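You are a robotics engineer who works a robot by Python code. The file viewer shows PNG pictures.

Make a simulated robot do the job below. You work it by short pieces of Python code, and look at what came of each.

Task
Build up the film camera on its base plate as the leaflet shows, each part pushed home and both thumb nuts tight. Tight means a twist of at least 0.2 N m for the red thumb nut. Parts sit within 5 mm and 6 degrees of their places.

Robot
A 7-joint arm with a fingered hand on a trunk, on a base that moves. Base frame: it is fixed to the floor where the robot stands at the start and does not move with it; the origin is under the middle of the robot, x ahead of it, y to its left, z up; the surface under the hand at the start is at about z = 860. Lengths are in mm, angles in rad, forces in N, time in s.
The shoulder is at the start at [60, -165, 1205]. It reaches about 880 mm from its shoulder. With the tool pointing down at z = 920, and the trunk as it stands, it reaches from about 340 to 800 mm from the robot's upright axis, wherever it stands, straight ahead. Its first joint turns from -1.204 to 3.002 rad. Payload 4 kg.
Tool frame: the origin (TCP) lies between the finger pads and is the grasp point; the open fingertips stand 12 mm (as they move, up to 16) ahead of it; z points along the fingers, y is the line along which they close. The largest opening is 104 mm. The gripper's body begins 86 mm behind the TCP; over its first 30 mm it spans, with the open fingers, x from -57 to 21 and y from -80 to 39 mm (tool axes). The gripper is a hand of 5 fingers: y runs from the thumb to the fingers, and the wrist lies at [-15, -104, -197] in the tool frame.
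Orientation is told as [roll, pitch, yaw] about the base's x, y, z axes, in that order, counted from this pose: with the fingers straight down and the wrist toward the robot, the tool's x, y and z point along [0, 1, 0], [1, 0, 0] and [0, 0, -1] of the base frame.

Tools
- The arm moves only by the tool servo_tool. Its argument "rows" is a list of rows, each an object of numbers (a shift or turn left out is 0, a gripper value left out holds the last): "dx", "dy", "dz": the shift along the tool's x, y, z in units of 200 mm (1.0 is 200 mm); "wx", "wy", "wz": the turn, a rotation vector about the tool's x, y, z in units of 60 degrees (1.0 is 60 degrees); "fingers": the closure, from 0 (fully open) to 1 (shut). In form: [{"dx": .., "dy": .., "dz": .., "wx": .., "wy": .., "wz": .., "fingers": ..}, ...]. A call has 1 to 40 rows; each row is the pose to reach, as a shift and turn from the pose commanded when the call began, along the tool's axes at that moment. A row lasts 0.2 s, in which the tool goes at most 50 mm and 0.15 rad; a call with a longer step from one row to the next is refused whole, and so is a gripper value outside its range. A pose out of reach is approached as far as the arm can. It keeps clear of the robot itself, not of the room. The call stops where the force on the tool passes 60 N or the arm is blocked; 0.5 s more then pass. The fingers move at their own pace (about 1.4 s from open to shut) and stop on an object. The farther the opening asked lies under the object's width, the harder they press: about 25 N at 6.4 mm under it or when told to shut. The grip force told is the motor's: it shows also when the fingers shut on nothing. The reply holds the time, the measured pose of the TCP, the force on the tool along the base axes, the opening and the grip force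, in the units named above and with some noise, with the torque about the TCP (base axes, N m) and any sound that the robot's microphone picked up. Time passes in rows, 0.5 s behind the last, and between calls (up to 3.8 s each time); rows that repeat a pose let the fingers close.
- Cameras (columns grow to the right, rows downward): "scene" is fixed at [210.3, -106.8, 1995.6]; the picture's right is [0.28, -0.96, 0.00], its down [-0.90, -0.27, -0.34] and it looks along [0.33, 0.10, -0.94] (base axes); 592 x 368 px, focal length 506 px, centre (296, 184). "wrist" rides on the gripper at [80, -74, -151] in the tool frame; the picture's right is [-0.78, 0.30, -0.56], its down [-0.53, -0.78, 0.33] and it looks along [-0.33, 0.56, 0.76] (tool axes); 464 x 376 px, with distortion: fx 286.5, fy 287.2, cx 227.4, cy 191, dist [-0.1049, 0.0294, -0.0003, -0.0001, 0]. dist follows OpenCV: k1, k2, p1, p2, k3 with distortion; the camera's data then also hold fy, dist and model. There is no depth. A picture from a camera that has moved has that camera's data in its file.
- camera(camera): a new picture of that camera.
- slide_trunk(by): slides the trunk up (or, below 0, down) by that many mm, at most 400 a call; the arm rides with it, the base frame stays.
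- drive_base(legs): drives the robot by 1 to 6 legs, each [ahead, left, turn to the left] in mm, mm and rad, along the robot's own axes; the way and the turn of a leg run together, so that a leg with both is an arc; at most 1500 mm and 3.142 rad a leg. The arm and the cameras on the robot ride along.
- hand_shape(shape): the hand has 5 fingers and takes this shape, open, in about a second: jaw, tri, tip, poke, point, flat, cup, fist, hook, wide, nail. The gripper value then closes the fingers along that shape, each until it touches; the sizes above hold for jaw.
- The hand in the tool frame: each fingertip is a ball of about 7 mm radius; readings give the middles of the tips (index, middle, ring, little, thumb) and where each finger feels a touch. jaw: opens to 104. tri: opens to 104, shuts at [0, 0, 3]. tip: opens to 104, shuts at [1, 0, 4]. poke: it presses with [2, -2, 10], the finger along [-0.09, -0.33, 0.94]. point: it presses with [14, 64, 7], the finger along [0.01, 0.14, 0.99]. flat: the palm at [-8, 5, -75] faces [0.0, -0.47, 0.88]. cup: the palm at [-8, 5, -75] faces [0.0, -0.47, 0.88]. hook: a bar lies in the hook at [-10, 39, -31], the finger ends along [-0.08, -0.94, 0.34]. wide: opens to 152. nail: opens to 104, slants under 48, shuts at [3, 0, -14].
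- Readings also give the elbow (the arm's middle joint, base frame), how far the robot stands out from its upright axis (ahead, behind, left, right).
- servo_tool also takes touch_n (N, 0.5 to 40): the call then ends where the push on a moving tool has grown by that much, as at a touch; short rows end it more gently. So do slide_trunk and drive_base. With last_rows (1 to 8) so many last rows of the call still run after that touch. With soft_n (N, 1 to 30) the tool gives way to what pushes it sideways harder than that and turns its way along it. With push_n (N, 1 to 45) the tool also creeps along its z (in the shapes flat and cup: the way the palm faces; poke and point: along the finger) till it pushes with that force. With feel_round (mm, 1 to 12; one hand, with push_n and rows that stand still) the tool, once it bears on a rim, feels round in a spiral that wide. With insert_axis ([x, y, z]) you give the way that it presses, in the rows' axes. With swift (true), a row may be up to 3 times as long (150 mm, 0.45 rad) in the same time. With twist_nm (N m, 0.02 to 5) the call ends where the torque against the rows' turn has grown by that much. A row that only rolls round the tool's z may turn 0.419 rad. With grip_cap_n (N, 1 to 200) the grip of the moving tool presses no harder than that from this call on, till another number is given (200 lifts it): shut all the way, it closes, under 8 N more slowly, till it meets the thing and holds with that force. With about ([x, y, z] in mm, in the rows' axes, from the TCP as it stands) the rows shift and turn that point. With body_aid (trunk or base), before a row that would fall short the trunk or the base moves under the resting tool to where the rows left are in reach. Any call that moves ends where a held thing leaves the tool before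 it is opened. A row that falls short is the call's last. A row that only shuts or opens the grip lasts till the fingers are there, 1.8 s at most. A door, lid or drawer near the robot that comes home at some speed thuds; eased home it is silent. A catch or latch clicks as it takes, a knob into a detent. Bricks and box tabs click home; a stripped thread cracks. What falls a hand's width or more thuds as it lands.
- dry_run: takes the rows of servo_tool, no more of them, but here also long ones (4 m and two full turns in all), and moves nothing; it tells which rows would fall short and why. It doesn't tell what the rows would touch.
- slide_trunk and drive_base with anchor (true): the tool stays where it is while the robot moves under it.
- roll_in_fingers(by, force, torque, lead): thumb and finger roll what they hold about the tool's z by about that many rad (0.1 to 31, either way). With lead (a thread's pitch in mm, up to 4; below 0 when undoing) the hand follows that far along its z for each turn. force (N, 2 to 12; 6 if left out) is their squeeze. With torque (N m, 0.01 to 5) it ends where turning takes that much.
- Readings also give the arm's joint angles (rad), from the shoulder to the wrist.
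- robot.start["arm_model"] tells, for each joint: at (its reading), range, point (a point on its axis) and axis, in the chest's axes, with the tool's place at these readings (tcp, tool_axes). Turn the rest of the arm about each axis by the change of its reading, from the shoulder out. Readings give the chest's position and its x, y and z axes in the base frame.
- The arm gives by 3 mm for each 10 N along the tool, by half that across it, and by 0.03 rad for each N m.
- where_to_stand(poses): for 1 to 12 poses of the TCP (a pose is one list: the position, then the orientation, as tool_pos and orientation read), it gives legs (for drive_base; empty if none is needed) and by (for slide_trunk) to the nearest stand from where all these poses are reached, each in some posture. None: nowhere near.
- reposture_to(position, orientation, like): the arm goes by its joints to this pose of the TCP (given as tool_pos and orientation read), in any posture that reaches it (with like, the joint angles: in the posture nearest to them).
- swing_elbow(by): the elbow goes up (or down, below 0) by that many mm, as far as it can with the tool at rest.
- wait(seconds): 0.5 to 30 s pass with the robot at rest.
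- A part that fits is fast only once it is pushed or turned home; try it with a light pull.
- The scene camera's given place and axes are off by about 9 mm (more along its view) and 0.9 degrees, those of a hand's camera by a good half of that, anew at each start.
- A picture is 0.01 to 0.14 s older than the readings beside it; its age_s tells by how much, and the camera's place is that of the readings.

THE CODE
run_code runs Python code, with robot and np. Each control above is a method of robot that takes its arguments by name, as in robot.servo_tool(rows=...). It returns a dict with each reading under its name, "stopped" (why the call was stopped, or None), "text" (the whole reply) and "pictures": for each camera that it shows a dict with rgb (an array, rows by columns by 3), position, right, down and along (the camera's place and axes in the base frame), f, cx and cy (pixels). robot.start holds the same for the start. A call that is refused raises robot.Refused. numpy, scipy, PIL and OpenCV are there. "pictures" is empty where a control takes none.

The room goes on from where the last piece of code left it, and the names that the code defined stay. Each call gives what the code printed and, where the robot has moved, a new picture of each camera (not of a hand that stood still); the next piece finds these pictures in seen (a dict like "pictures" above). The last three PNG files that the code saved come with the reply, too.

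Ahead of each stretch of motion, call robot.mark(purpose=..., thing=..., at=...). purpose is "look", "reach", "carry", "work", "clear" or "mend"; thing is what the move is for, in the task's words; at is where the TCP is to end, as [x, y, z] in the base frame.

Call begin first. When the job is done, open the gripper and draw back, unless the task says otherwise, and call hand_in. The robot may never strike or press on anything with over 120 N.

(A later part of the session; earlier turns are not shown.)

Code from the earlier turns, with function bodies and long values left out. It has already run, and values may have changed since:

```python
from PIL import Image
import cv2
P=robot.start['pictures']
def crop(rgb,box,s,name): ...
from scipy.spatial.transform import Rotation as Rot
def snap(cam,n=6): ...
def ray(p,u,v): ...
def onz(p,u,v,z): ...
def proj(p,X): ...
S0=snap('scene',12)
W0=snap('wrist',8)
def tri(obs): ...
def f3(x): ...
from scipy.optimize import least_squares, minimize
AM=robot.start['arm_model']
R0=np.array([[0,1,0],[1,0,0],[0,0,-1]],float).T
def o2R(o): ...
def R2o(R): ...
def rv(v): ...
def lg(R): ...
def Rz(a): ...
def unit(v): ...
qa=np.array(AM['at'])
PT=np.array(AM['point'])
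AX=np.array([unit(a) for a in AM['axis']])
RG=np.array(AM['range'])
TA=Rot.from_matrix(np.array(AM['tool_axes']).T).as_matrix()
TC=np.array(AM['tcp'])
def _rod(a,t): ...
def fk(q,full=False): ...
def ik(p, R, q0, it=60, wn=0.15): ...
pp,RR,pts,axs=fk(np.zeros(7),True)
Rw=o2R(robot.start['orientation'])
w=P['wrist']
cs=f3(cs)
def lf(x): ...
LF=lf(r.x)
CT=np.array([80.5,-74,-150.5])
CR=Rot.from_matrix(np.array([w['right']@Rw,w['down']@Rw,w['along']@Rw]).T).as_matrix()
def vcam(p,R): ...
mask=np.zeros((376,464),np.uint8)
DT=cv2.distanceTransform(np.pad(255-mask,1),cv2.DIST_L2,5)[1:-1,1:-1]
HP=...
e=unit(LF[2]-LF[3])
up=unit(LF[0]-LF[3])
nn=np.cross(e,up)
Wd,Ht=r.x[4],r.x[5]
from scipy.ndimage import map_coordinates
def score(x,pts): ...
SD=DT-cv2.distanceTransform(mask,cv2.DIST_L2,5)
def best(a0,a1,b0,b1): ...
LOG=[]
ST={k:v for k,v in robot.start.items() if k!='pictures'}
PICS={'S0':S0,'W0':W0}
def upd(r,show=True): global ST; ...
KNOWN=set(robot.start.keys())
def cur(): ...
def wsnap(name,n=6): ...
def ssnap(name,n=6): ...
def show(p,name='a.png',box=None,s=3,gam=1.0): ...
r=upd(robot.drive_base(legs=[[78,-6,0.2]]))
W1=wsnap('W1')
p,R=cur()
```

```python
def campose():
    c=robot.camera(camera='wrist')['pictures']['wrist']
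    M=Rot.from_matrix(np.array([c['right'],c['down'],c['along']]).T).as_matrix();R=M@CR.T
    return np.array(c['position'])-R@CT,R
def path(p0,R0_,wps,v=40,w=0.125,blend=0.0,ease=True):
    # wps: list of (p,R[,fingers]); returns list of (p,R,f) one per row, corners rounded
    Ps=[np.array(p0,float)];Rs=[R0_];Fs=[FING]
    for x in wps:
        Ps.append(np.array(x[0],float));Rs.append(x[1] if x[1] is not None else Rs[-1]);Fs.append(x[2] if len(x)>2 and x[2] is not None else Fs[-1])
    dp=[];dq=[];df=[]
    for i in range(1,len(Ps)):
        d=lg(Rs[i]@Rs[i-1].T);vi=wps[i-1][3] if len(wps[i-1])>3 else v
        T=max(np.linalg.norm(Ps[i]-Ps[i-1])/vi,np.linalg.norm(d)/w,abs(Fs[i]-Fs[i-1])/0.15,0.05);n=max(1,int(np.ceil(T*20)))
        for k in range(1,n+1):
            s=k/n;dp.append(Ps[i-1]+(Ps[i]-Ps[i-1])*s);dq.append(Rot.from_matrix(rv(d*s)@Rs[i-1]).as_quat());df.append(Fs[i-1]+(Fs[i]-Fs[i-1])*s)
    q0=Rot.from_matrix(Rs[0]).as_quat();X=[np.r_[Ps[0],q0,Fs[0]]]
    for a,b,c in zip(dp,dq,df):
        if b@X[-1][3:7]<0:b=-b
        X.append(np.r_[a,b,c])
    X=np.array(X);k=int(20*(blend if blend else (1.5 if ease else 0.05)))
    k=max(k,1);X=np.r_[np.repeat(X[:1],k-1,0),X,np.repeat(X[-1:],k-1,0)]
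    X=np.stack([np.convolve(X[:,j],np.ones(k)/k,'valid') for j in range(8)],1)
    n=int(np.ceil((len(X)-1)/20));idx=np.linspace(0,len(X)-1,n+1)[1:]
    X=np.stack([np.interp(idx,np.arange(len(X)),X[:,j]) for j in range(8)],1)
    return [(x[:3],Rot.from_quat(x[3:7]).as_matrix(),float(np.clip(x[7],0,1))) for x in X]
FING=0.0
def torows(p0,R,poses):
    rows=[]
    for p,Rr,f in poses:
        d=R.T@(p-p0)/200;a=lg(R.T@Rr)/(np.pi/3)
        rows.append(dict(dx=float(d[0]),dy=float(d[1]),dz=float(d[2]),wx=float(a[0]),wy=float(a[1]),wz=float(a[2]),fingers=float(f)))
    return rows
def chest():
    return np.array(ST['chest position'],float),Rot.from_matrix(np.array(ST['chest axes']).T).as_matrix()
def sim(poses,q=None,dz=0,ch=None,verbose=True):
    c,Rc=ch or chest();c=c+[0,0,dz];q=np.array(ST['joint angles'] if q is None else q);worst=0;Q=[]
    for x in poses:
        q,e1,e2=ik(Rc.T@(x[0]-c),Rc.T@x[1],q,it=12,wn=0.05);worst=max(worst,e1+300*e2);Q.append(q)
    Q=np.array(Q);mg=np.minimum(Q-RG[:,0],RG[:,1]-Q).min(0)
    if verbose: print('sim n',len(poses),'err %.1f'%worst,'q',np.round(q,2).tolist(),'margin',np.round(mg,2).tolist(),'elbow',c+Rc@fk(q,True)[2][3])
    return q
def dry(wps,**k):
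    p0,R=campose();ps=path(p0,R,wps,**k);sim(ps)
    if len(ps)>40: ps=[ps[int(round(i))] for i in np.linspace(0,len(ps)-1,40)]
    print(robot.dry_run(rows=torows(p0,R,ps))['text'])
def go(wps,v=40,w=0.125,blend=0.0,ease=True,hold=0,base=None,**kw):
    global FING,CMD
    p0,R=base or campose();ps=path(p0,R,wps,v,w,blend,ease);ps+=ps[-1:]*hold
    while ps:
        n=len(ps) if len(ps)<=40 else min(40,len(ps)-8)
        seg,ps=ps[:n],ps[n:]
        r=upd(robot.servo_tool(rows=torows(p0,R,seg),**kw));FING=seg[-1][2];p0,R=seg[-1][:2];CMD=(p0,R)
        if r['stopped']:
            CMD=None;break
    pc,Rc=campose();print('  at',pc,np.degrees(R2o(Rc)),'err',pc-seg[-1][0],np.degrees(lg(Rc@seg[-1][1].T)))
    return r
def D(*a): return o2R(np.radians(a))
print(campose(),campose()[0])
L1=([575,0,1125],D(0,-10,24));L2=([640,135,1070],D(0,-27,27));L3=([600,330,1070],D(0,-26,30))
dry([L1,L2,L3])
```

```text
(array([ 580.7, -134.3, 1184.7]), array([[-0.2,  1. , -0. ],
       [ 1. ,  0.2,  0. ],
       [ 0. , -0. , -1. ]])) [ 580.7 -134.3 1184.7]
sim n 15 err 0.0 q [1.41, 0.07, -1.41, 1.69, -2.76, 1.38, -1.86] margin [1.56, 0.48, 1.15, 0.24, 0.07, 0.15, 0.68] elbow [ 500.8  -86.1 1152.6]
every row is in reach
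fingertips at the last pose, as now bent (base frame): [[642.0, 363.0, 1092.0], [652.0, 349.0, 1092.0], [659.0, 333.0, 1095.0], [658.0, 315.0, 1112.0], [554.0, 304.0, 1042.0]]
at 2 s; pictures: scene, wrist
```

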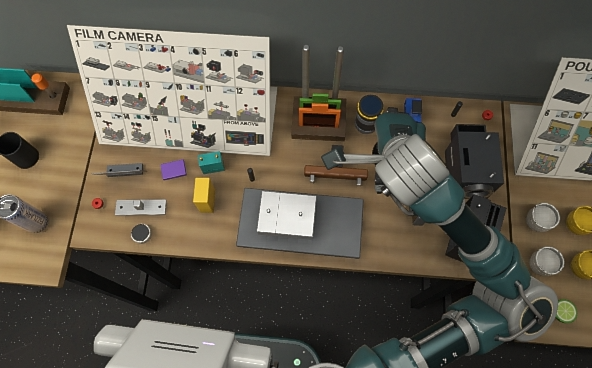

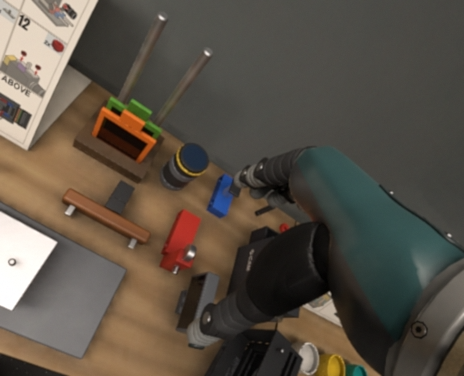

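```python
robot.mark(purpose='look',thing='leaflet',at=L2[0])
go([L1]);W2=wsnap('W2');show(W2,'a.png')
go([L2]);W3=wsnap('W3',16);S3=ssnap('S3',8);show(W3,'b.png')
def rect(p,o,e1,e2,w,h,s):
    a,b=np.meshgrid(np.arange(int(w*s))/s,np.arange(int(h*s))/s)
    X=o+a[...,None]*e1+b[...,None]*e2;uv=proj(p,X.reshape(-1,3)).reshape(*a.shape,2).astype(np.float32)
    return cv2.remap(p['fl'].astype(np.float32),uv[...,0],uv[...,1],cv2.INTER_LANCZOS4)
def sv(im,name): Image.fromarray(np.clip(im,0,255).astype(np.uint8)).save(name)
sv(rect(W3,LF[0]+e*120,e,-up,320,320,4.5),'c.png');print(ST['joint angles'],ST['elbow'],ST['chest position'])
```

```text
t 4.0 pos [573.7, 1.1, 1125.6] ori [ 0.  -9.9 24.2] F [-0.2, 0.6, 1.3] T [-0.01, -0.02, -0.02] open 103.6 grip 0.1 | stop: None {"joints allow a turn about the tool's z of": [5.411, -0.698]}
  at [ 573.8   -0.2 1123.8] [-0.  -9.8 24. ] err [-1.2 -0.2 -1.2] [-0.1  0.2 -0. ]
t 5.7 pos [640.9, 135.7, 1072.4] ori [  0.  -27.3  27.1] F [-0.5, -0.1, 0.0] T [-0.03, 0.06, -0.02] open 103.6 grip 0.2 | stop: None {"joints allow a turn about the tool's z of": [5.411, -0.698]}
  at [ 640.   135.7 1072.6] [  0.2 -27.1  26.9] err [-0.   0.7  2.6] [ 0.2 -0.1  0. ]
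[1.129, 0.572, -1.093, 2.103, -2.77, 1.367, -2.112] [468.4, -260.3, 1088.7] [81.0, -0.3, 1206.2]
at 6 s; pictures: scene, wrist, a.png, b.png, c.png
```

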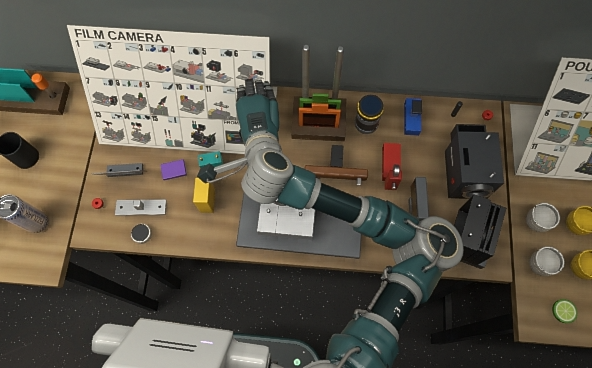

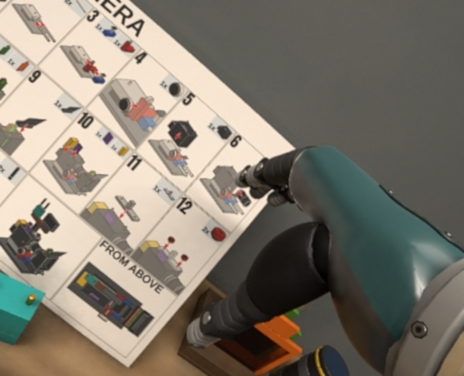

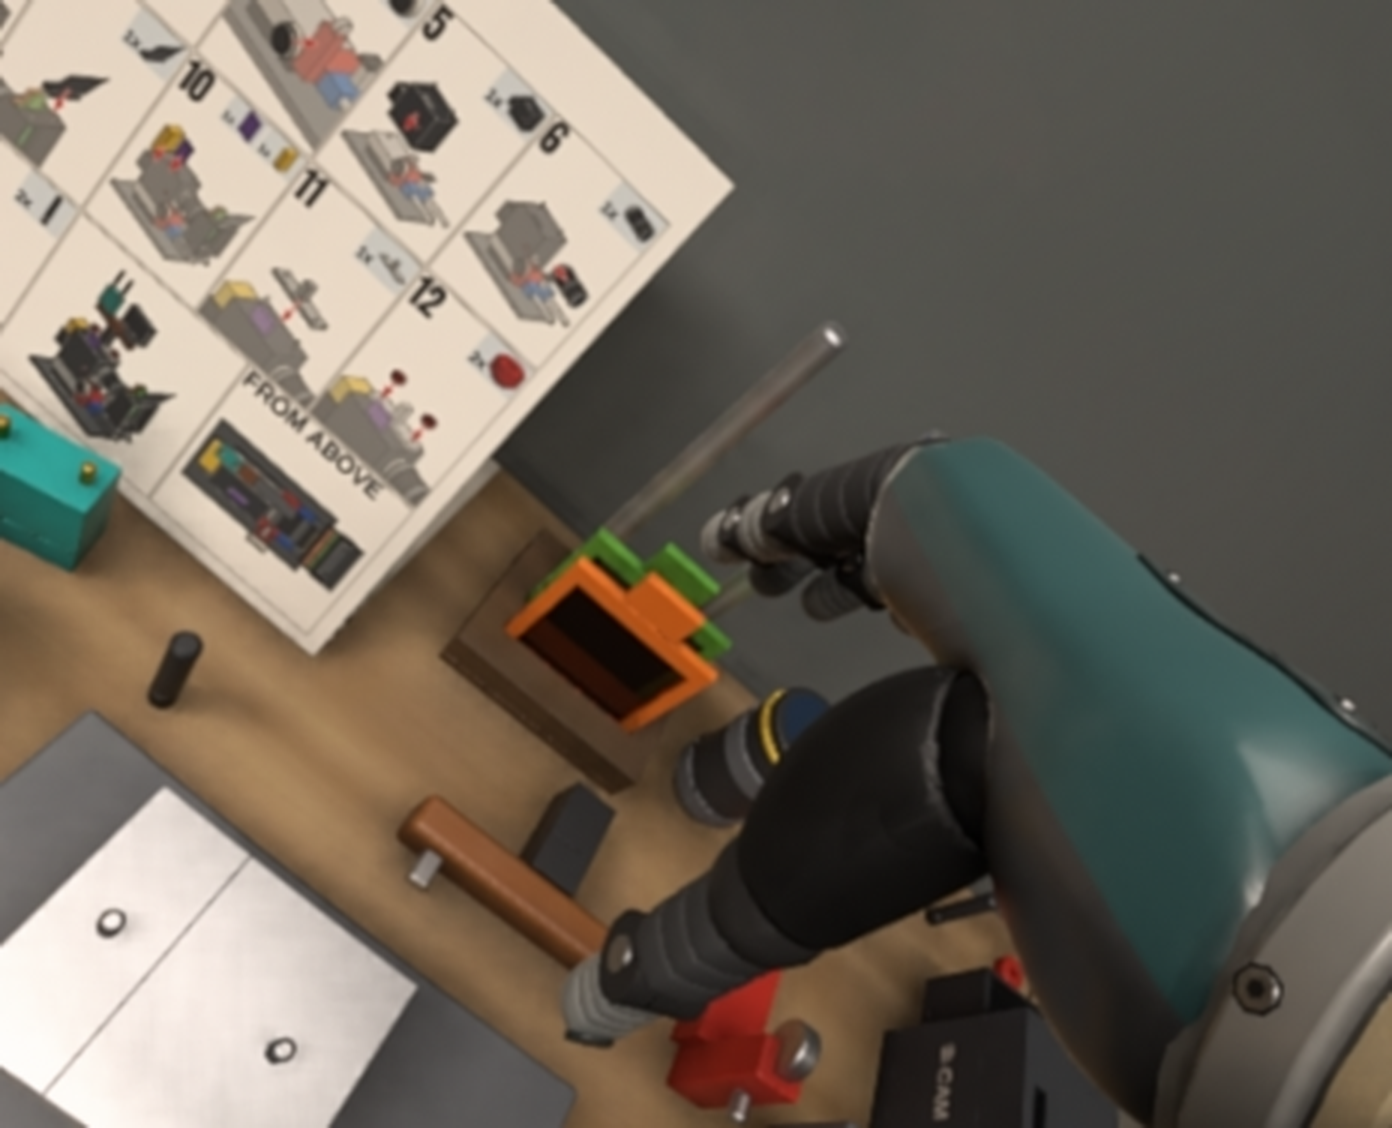

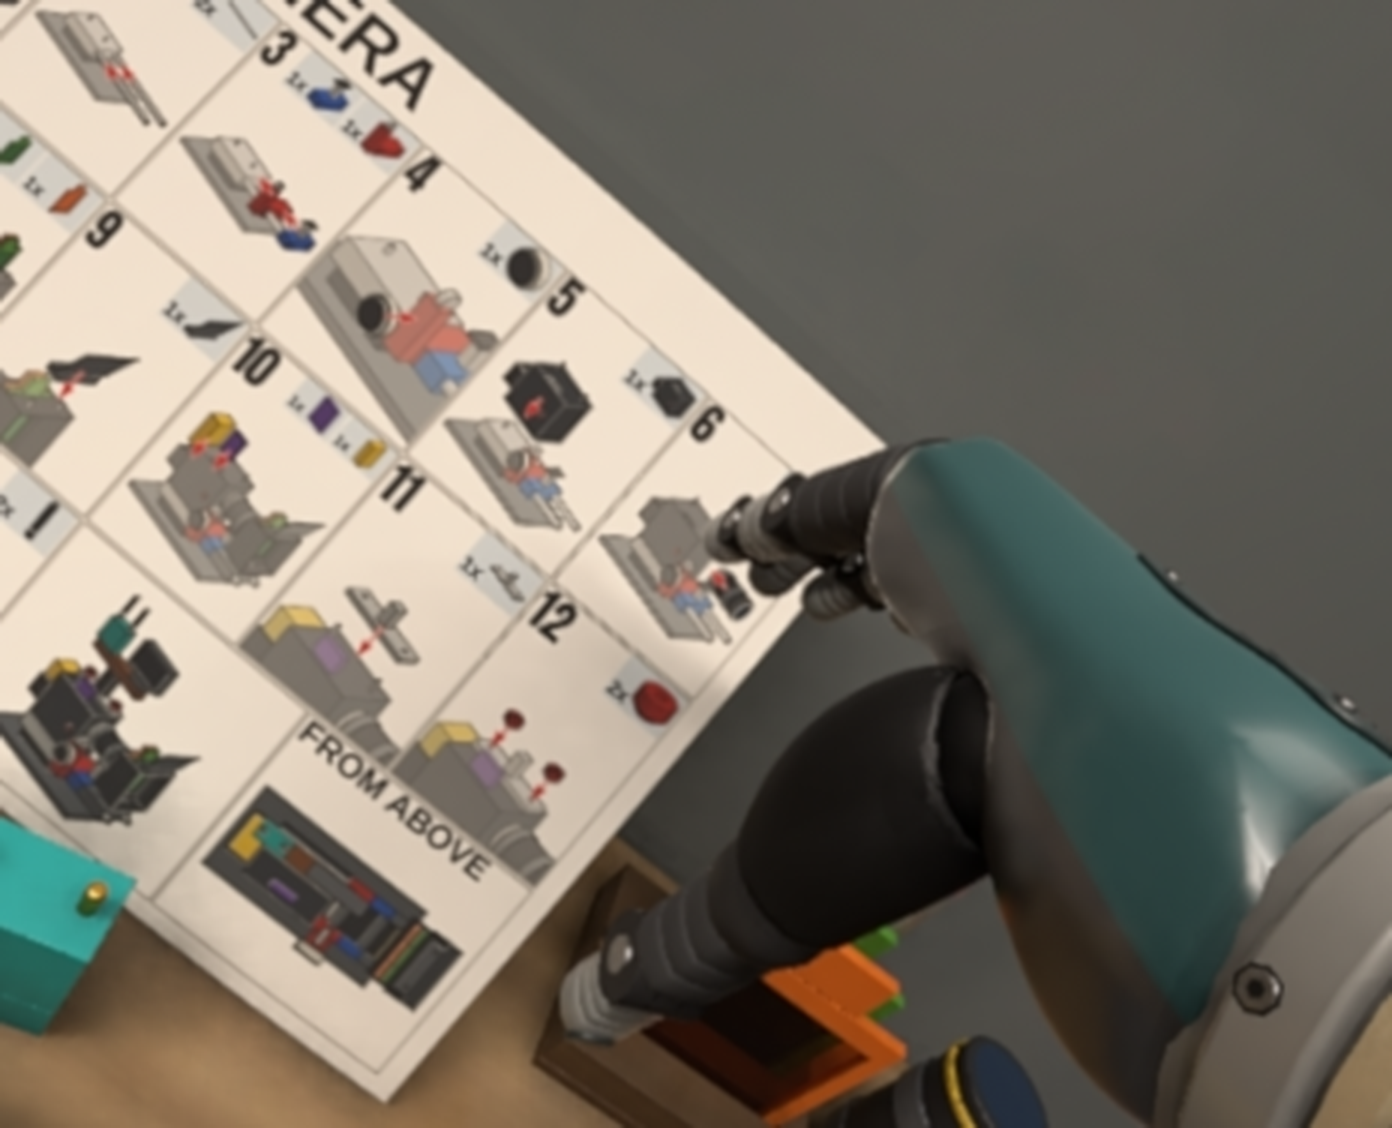

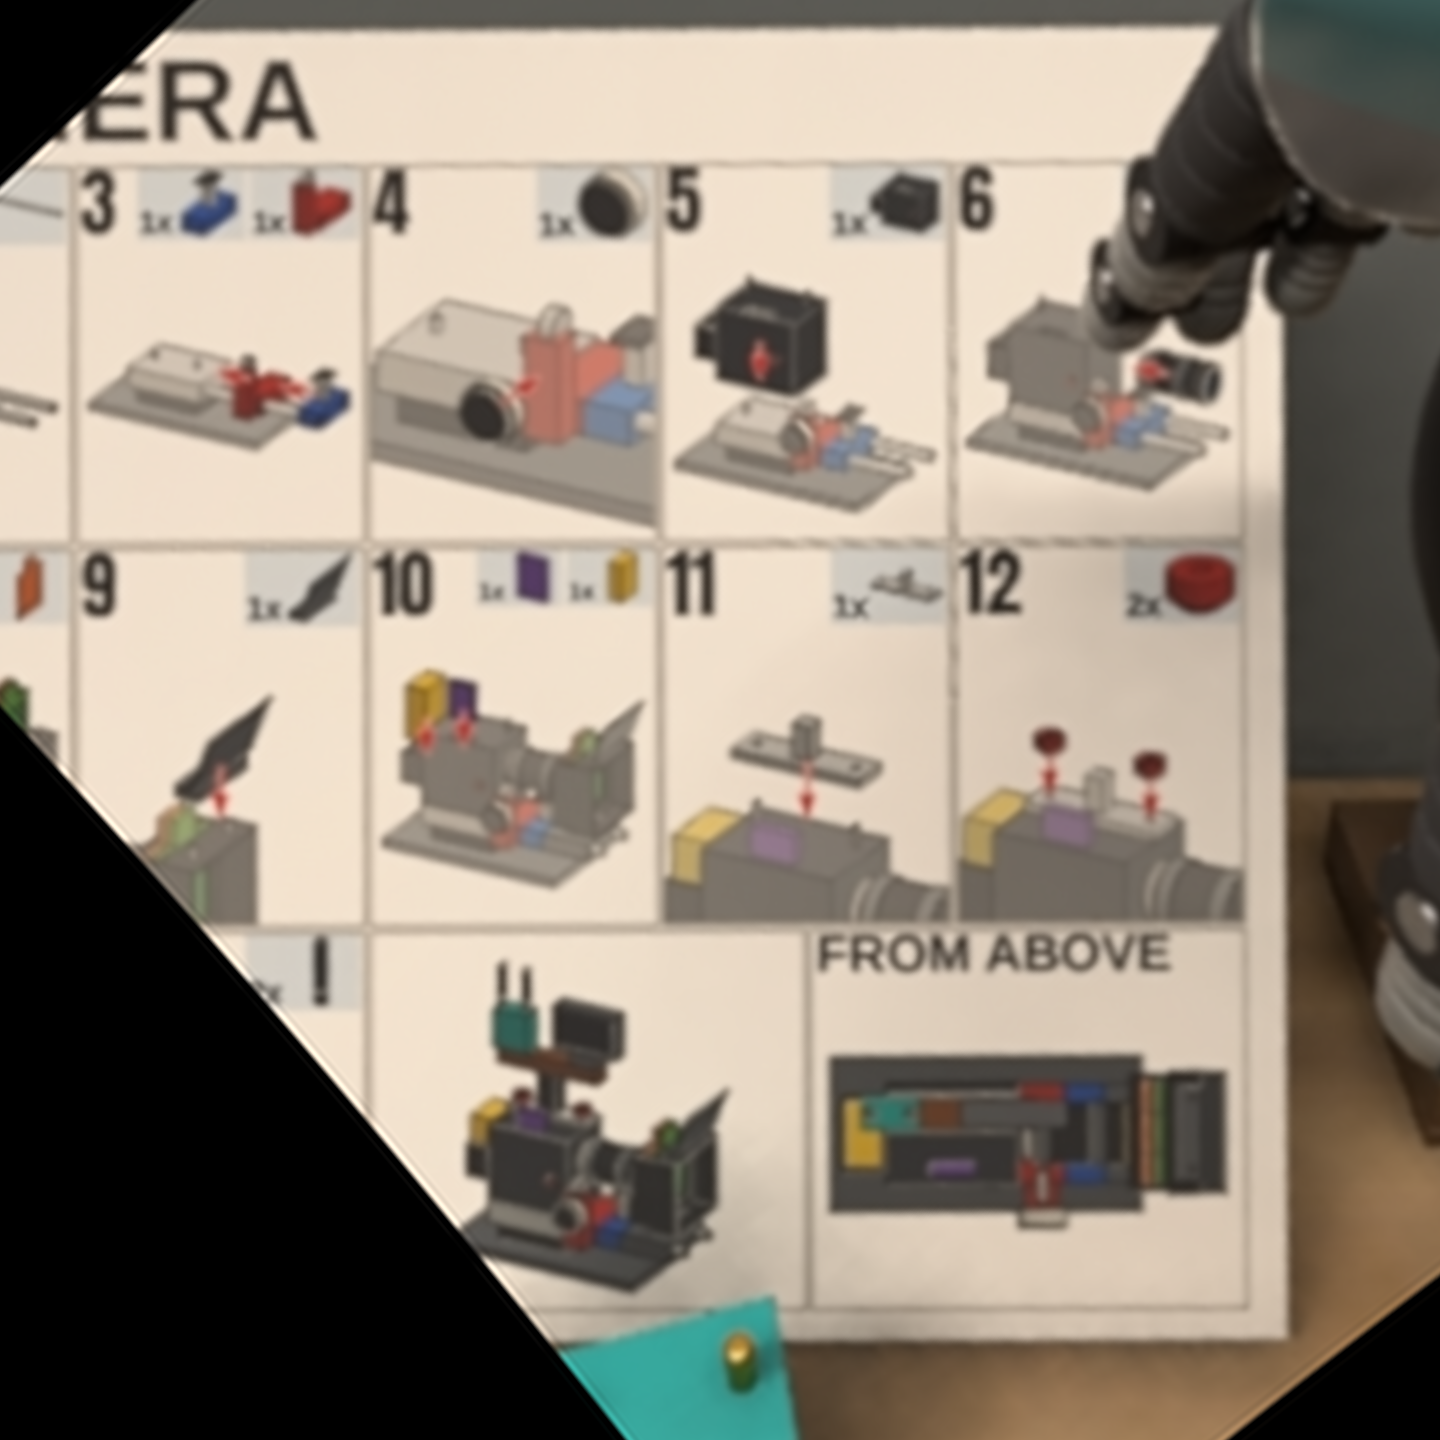

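```python
def decon(p,sig=0.9,k=0.004):
    im=np.pad(p['fl'],((16,16),(16,16),(0,0)),mode='reflect');h,w_=im.shape[:2]
    fy=np.fft.fftfreq(h)[:,None];fx=np.fft.fftfreq(w_)[None]
    H=np.exp(-2*np.pi**2*sig**2*(fx**2+fy**2));G=H*(1+k)/(H*H+k)
    o=np.real(np.fft.ifft2(np.fft.fft2(im,axes=(0,1))*G[...,None],axes=(0,1)))[16:-16,16:-16]
    q=dict(p);q['fl']=np.clip(o,0,255);return q
W3=wsnap('W3',40);Wd3=decon(W3)
def gm(im,g): return 255*(np.clip(im,0,255)/255)**g
sv(gm(rect(Wd3,LF[0]+e*297-up*225,e,-up,104,55,14),0.65),'a.png')
sv(gm(rect(Wd3,LF[0]+e*212-up*208,e,-up,80,85,15),0.6),'b.png')
sv(gm(rect(Wd3,LF[0]+e*135-up*35,e,-up,200,170,7.5),0.8),'c.png')
```

```text
at 6 s; pictures: a.png, b.png, c.png
```

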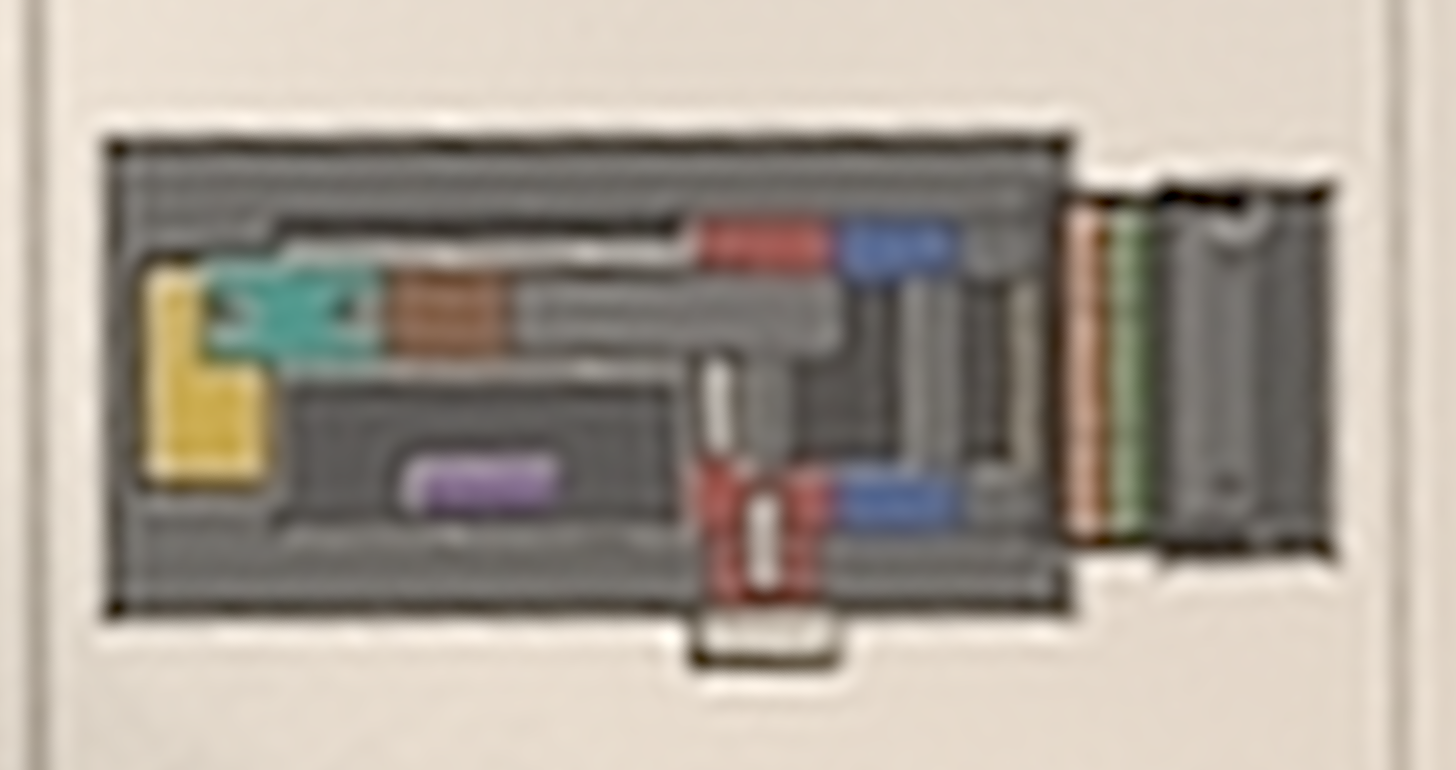

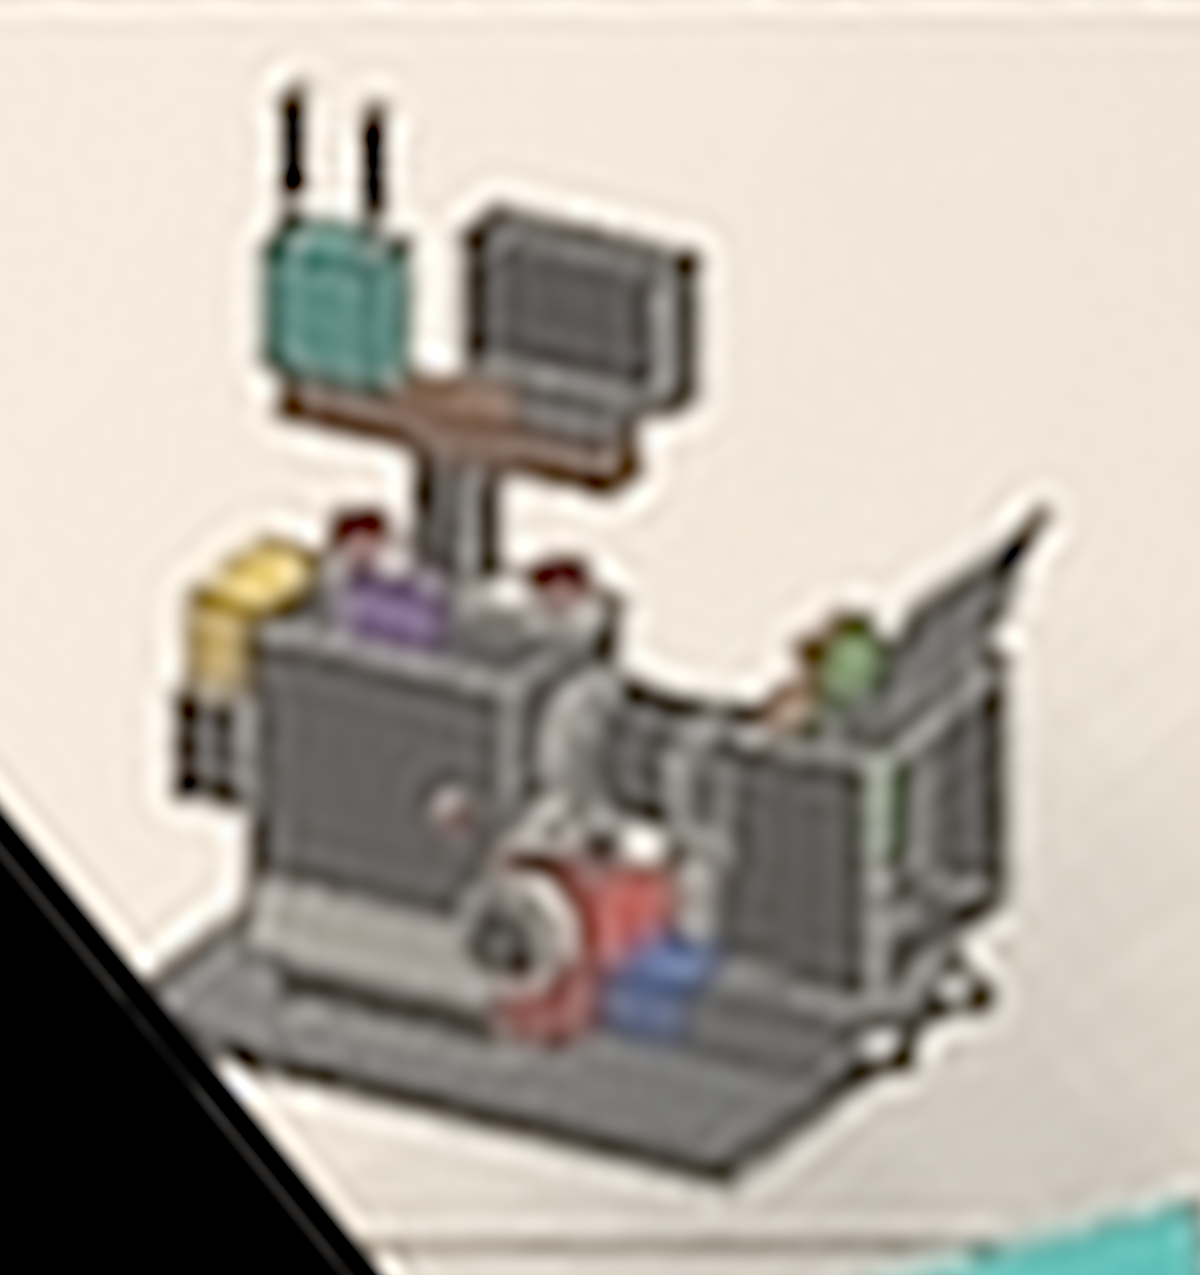

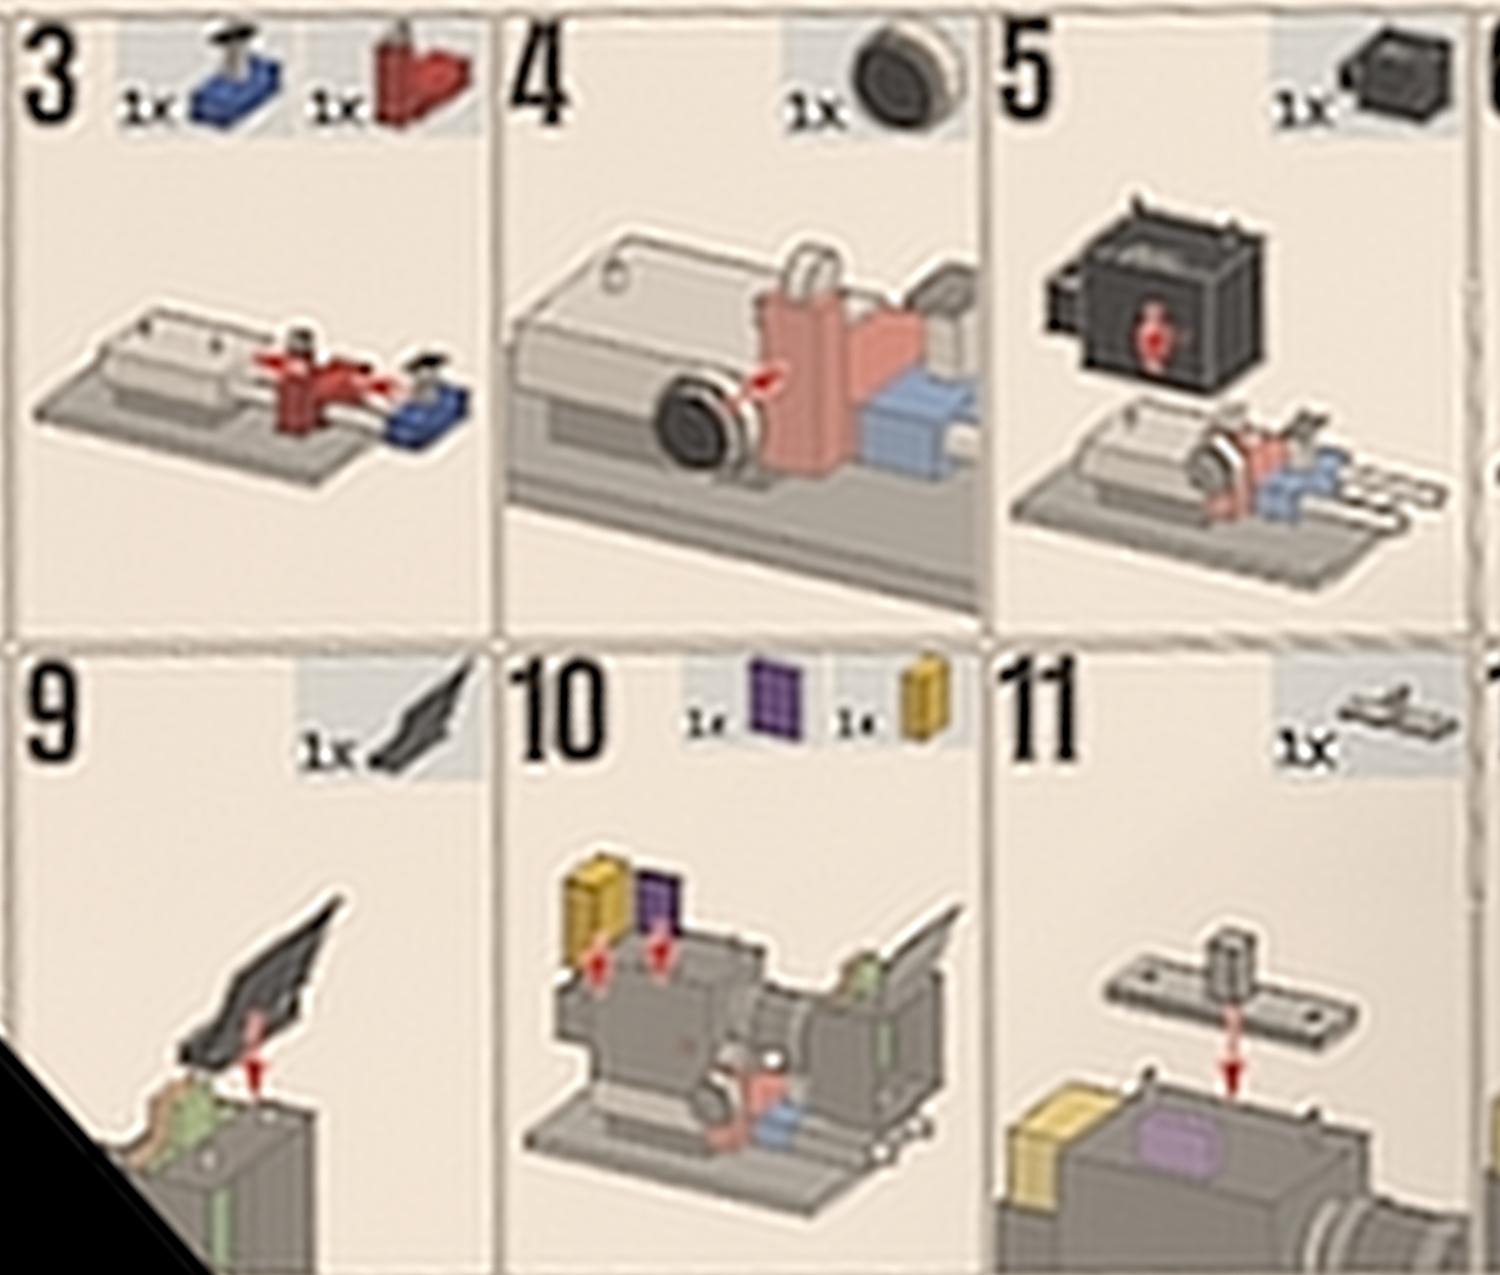

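```python
L3=([585,325,1045],D(0,-24,29))
print(np.round(score(np.r_[np.array(L3[0])/100,np.radians([0,-24,29])],np.array([LF[3]+e*Wd*a+up*Ht*b for a in (0.03,.5) for b in (0.03,.6,.88)])),2))
robot.mark(purpose='look',thing='leaflet',at=L3[0])
go([L3]);W4=wsnap('W4',40);S4=ssnap('S4',12);show(W4,'a.png');Wd4=decon(W4,0.85,0.008)
sv(gm(rect(Wd4,LF[0]-e*5-up*30,e,-up,220,180,7),0.8),'b.png')
sv(gm(rect(Wd4,LF[0]-e*5-up*200,e,-up,220,100,7),0.8),'c.png');print(ST['joint angles'],ST['elbow'])
```

```text
[  0.9 -13.3  48.3  27.3]
t 7.5 pos [584.3, 325.5, 1044.1] ori [ -0.1 -23.9  29. ] F [0.4, 0.7, -0.1] T [-0.04, -0.01, -0.04] open 103.6 grip 0.1 | stop: None {"joints allow a turn about the tool's z of": [1.745, -1.047]}
  at [ 584.7  324.9 1044.6] [  0.1 -23.9  28.8] err [-0.3 -0.1 -0.4] [ 0.1  0.2 -0.2]
[1.375, 0.063, -1.435, 1.723, -2.779, 1.435, -1.824] [497.1, -80.6, 1139.7]
at 8 s; pictures: scene, wrist, a.png, b.png, c.png
```

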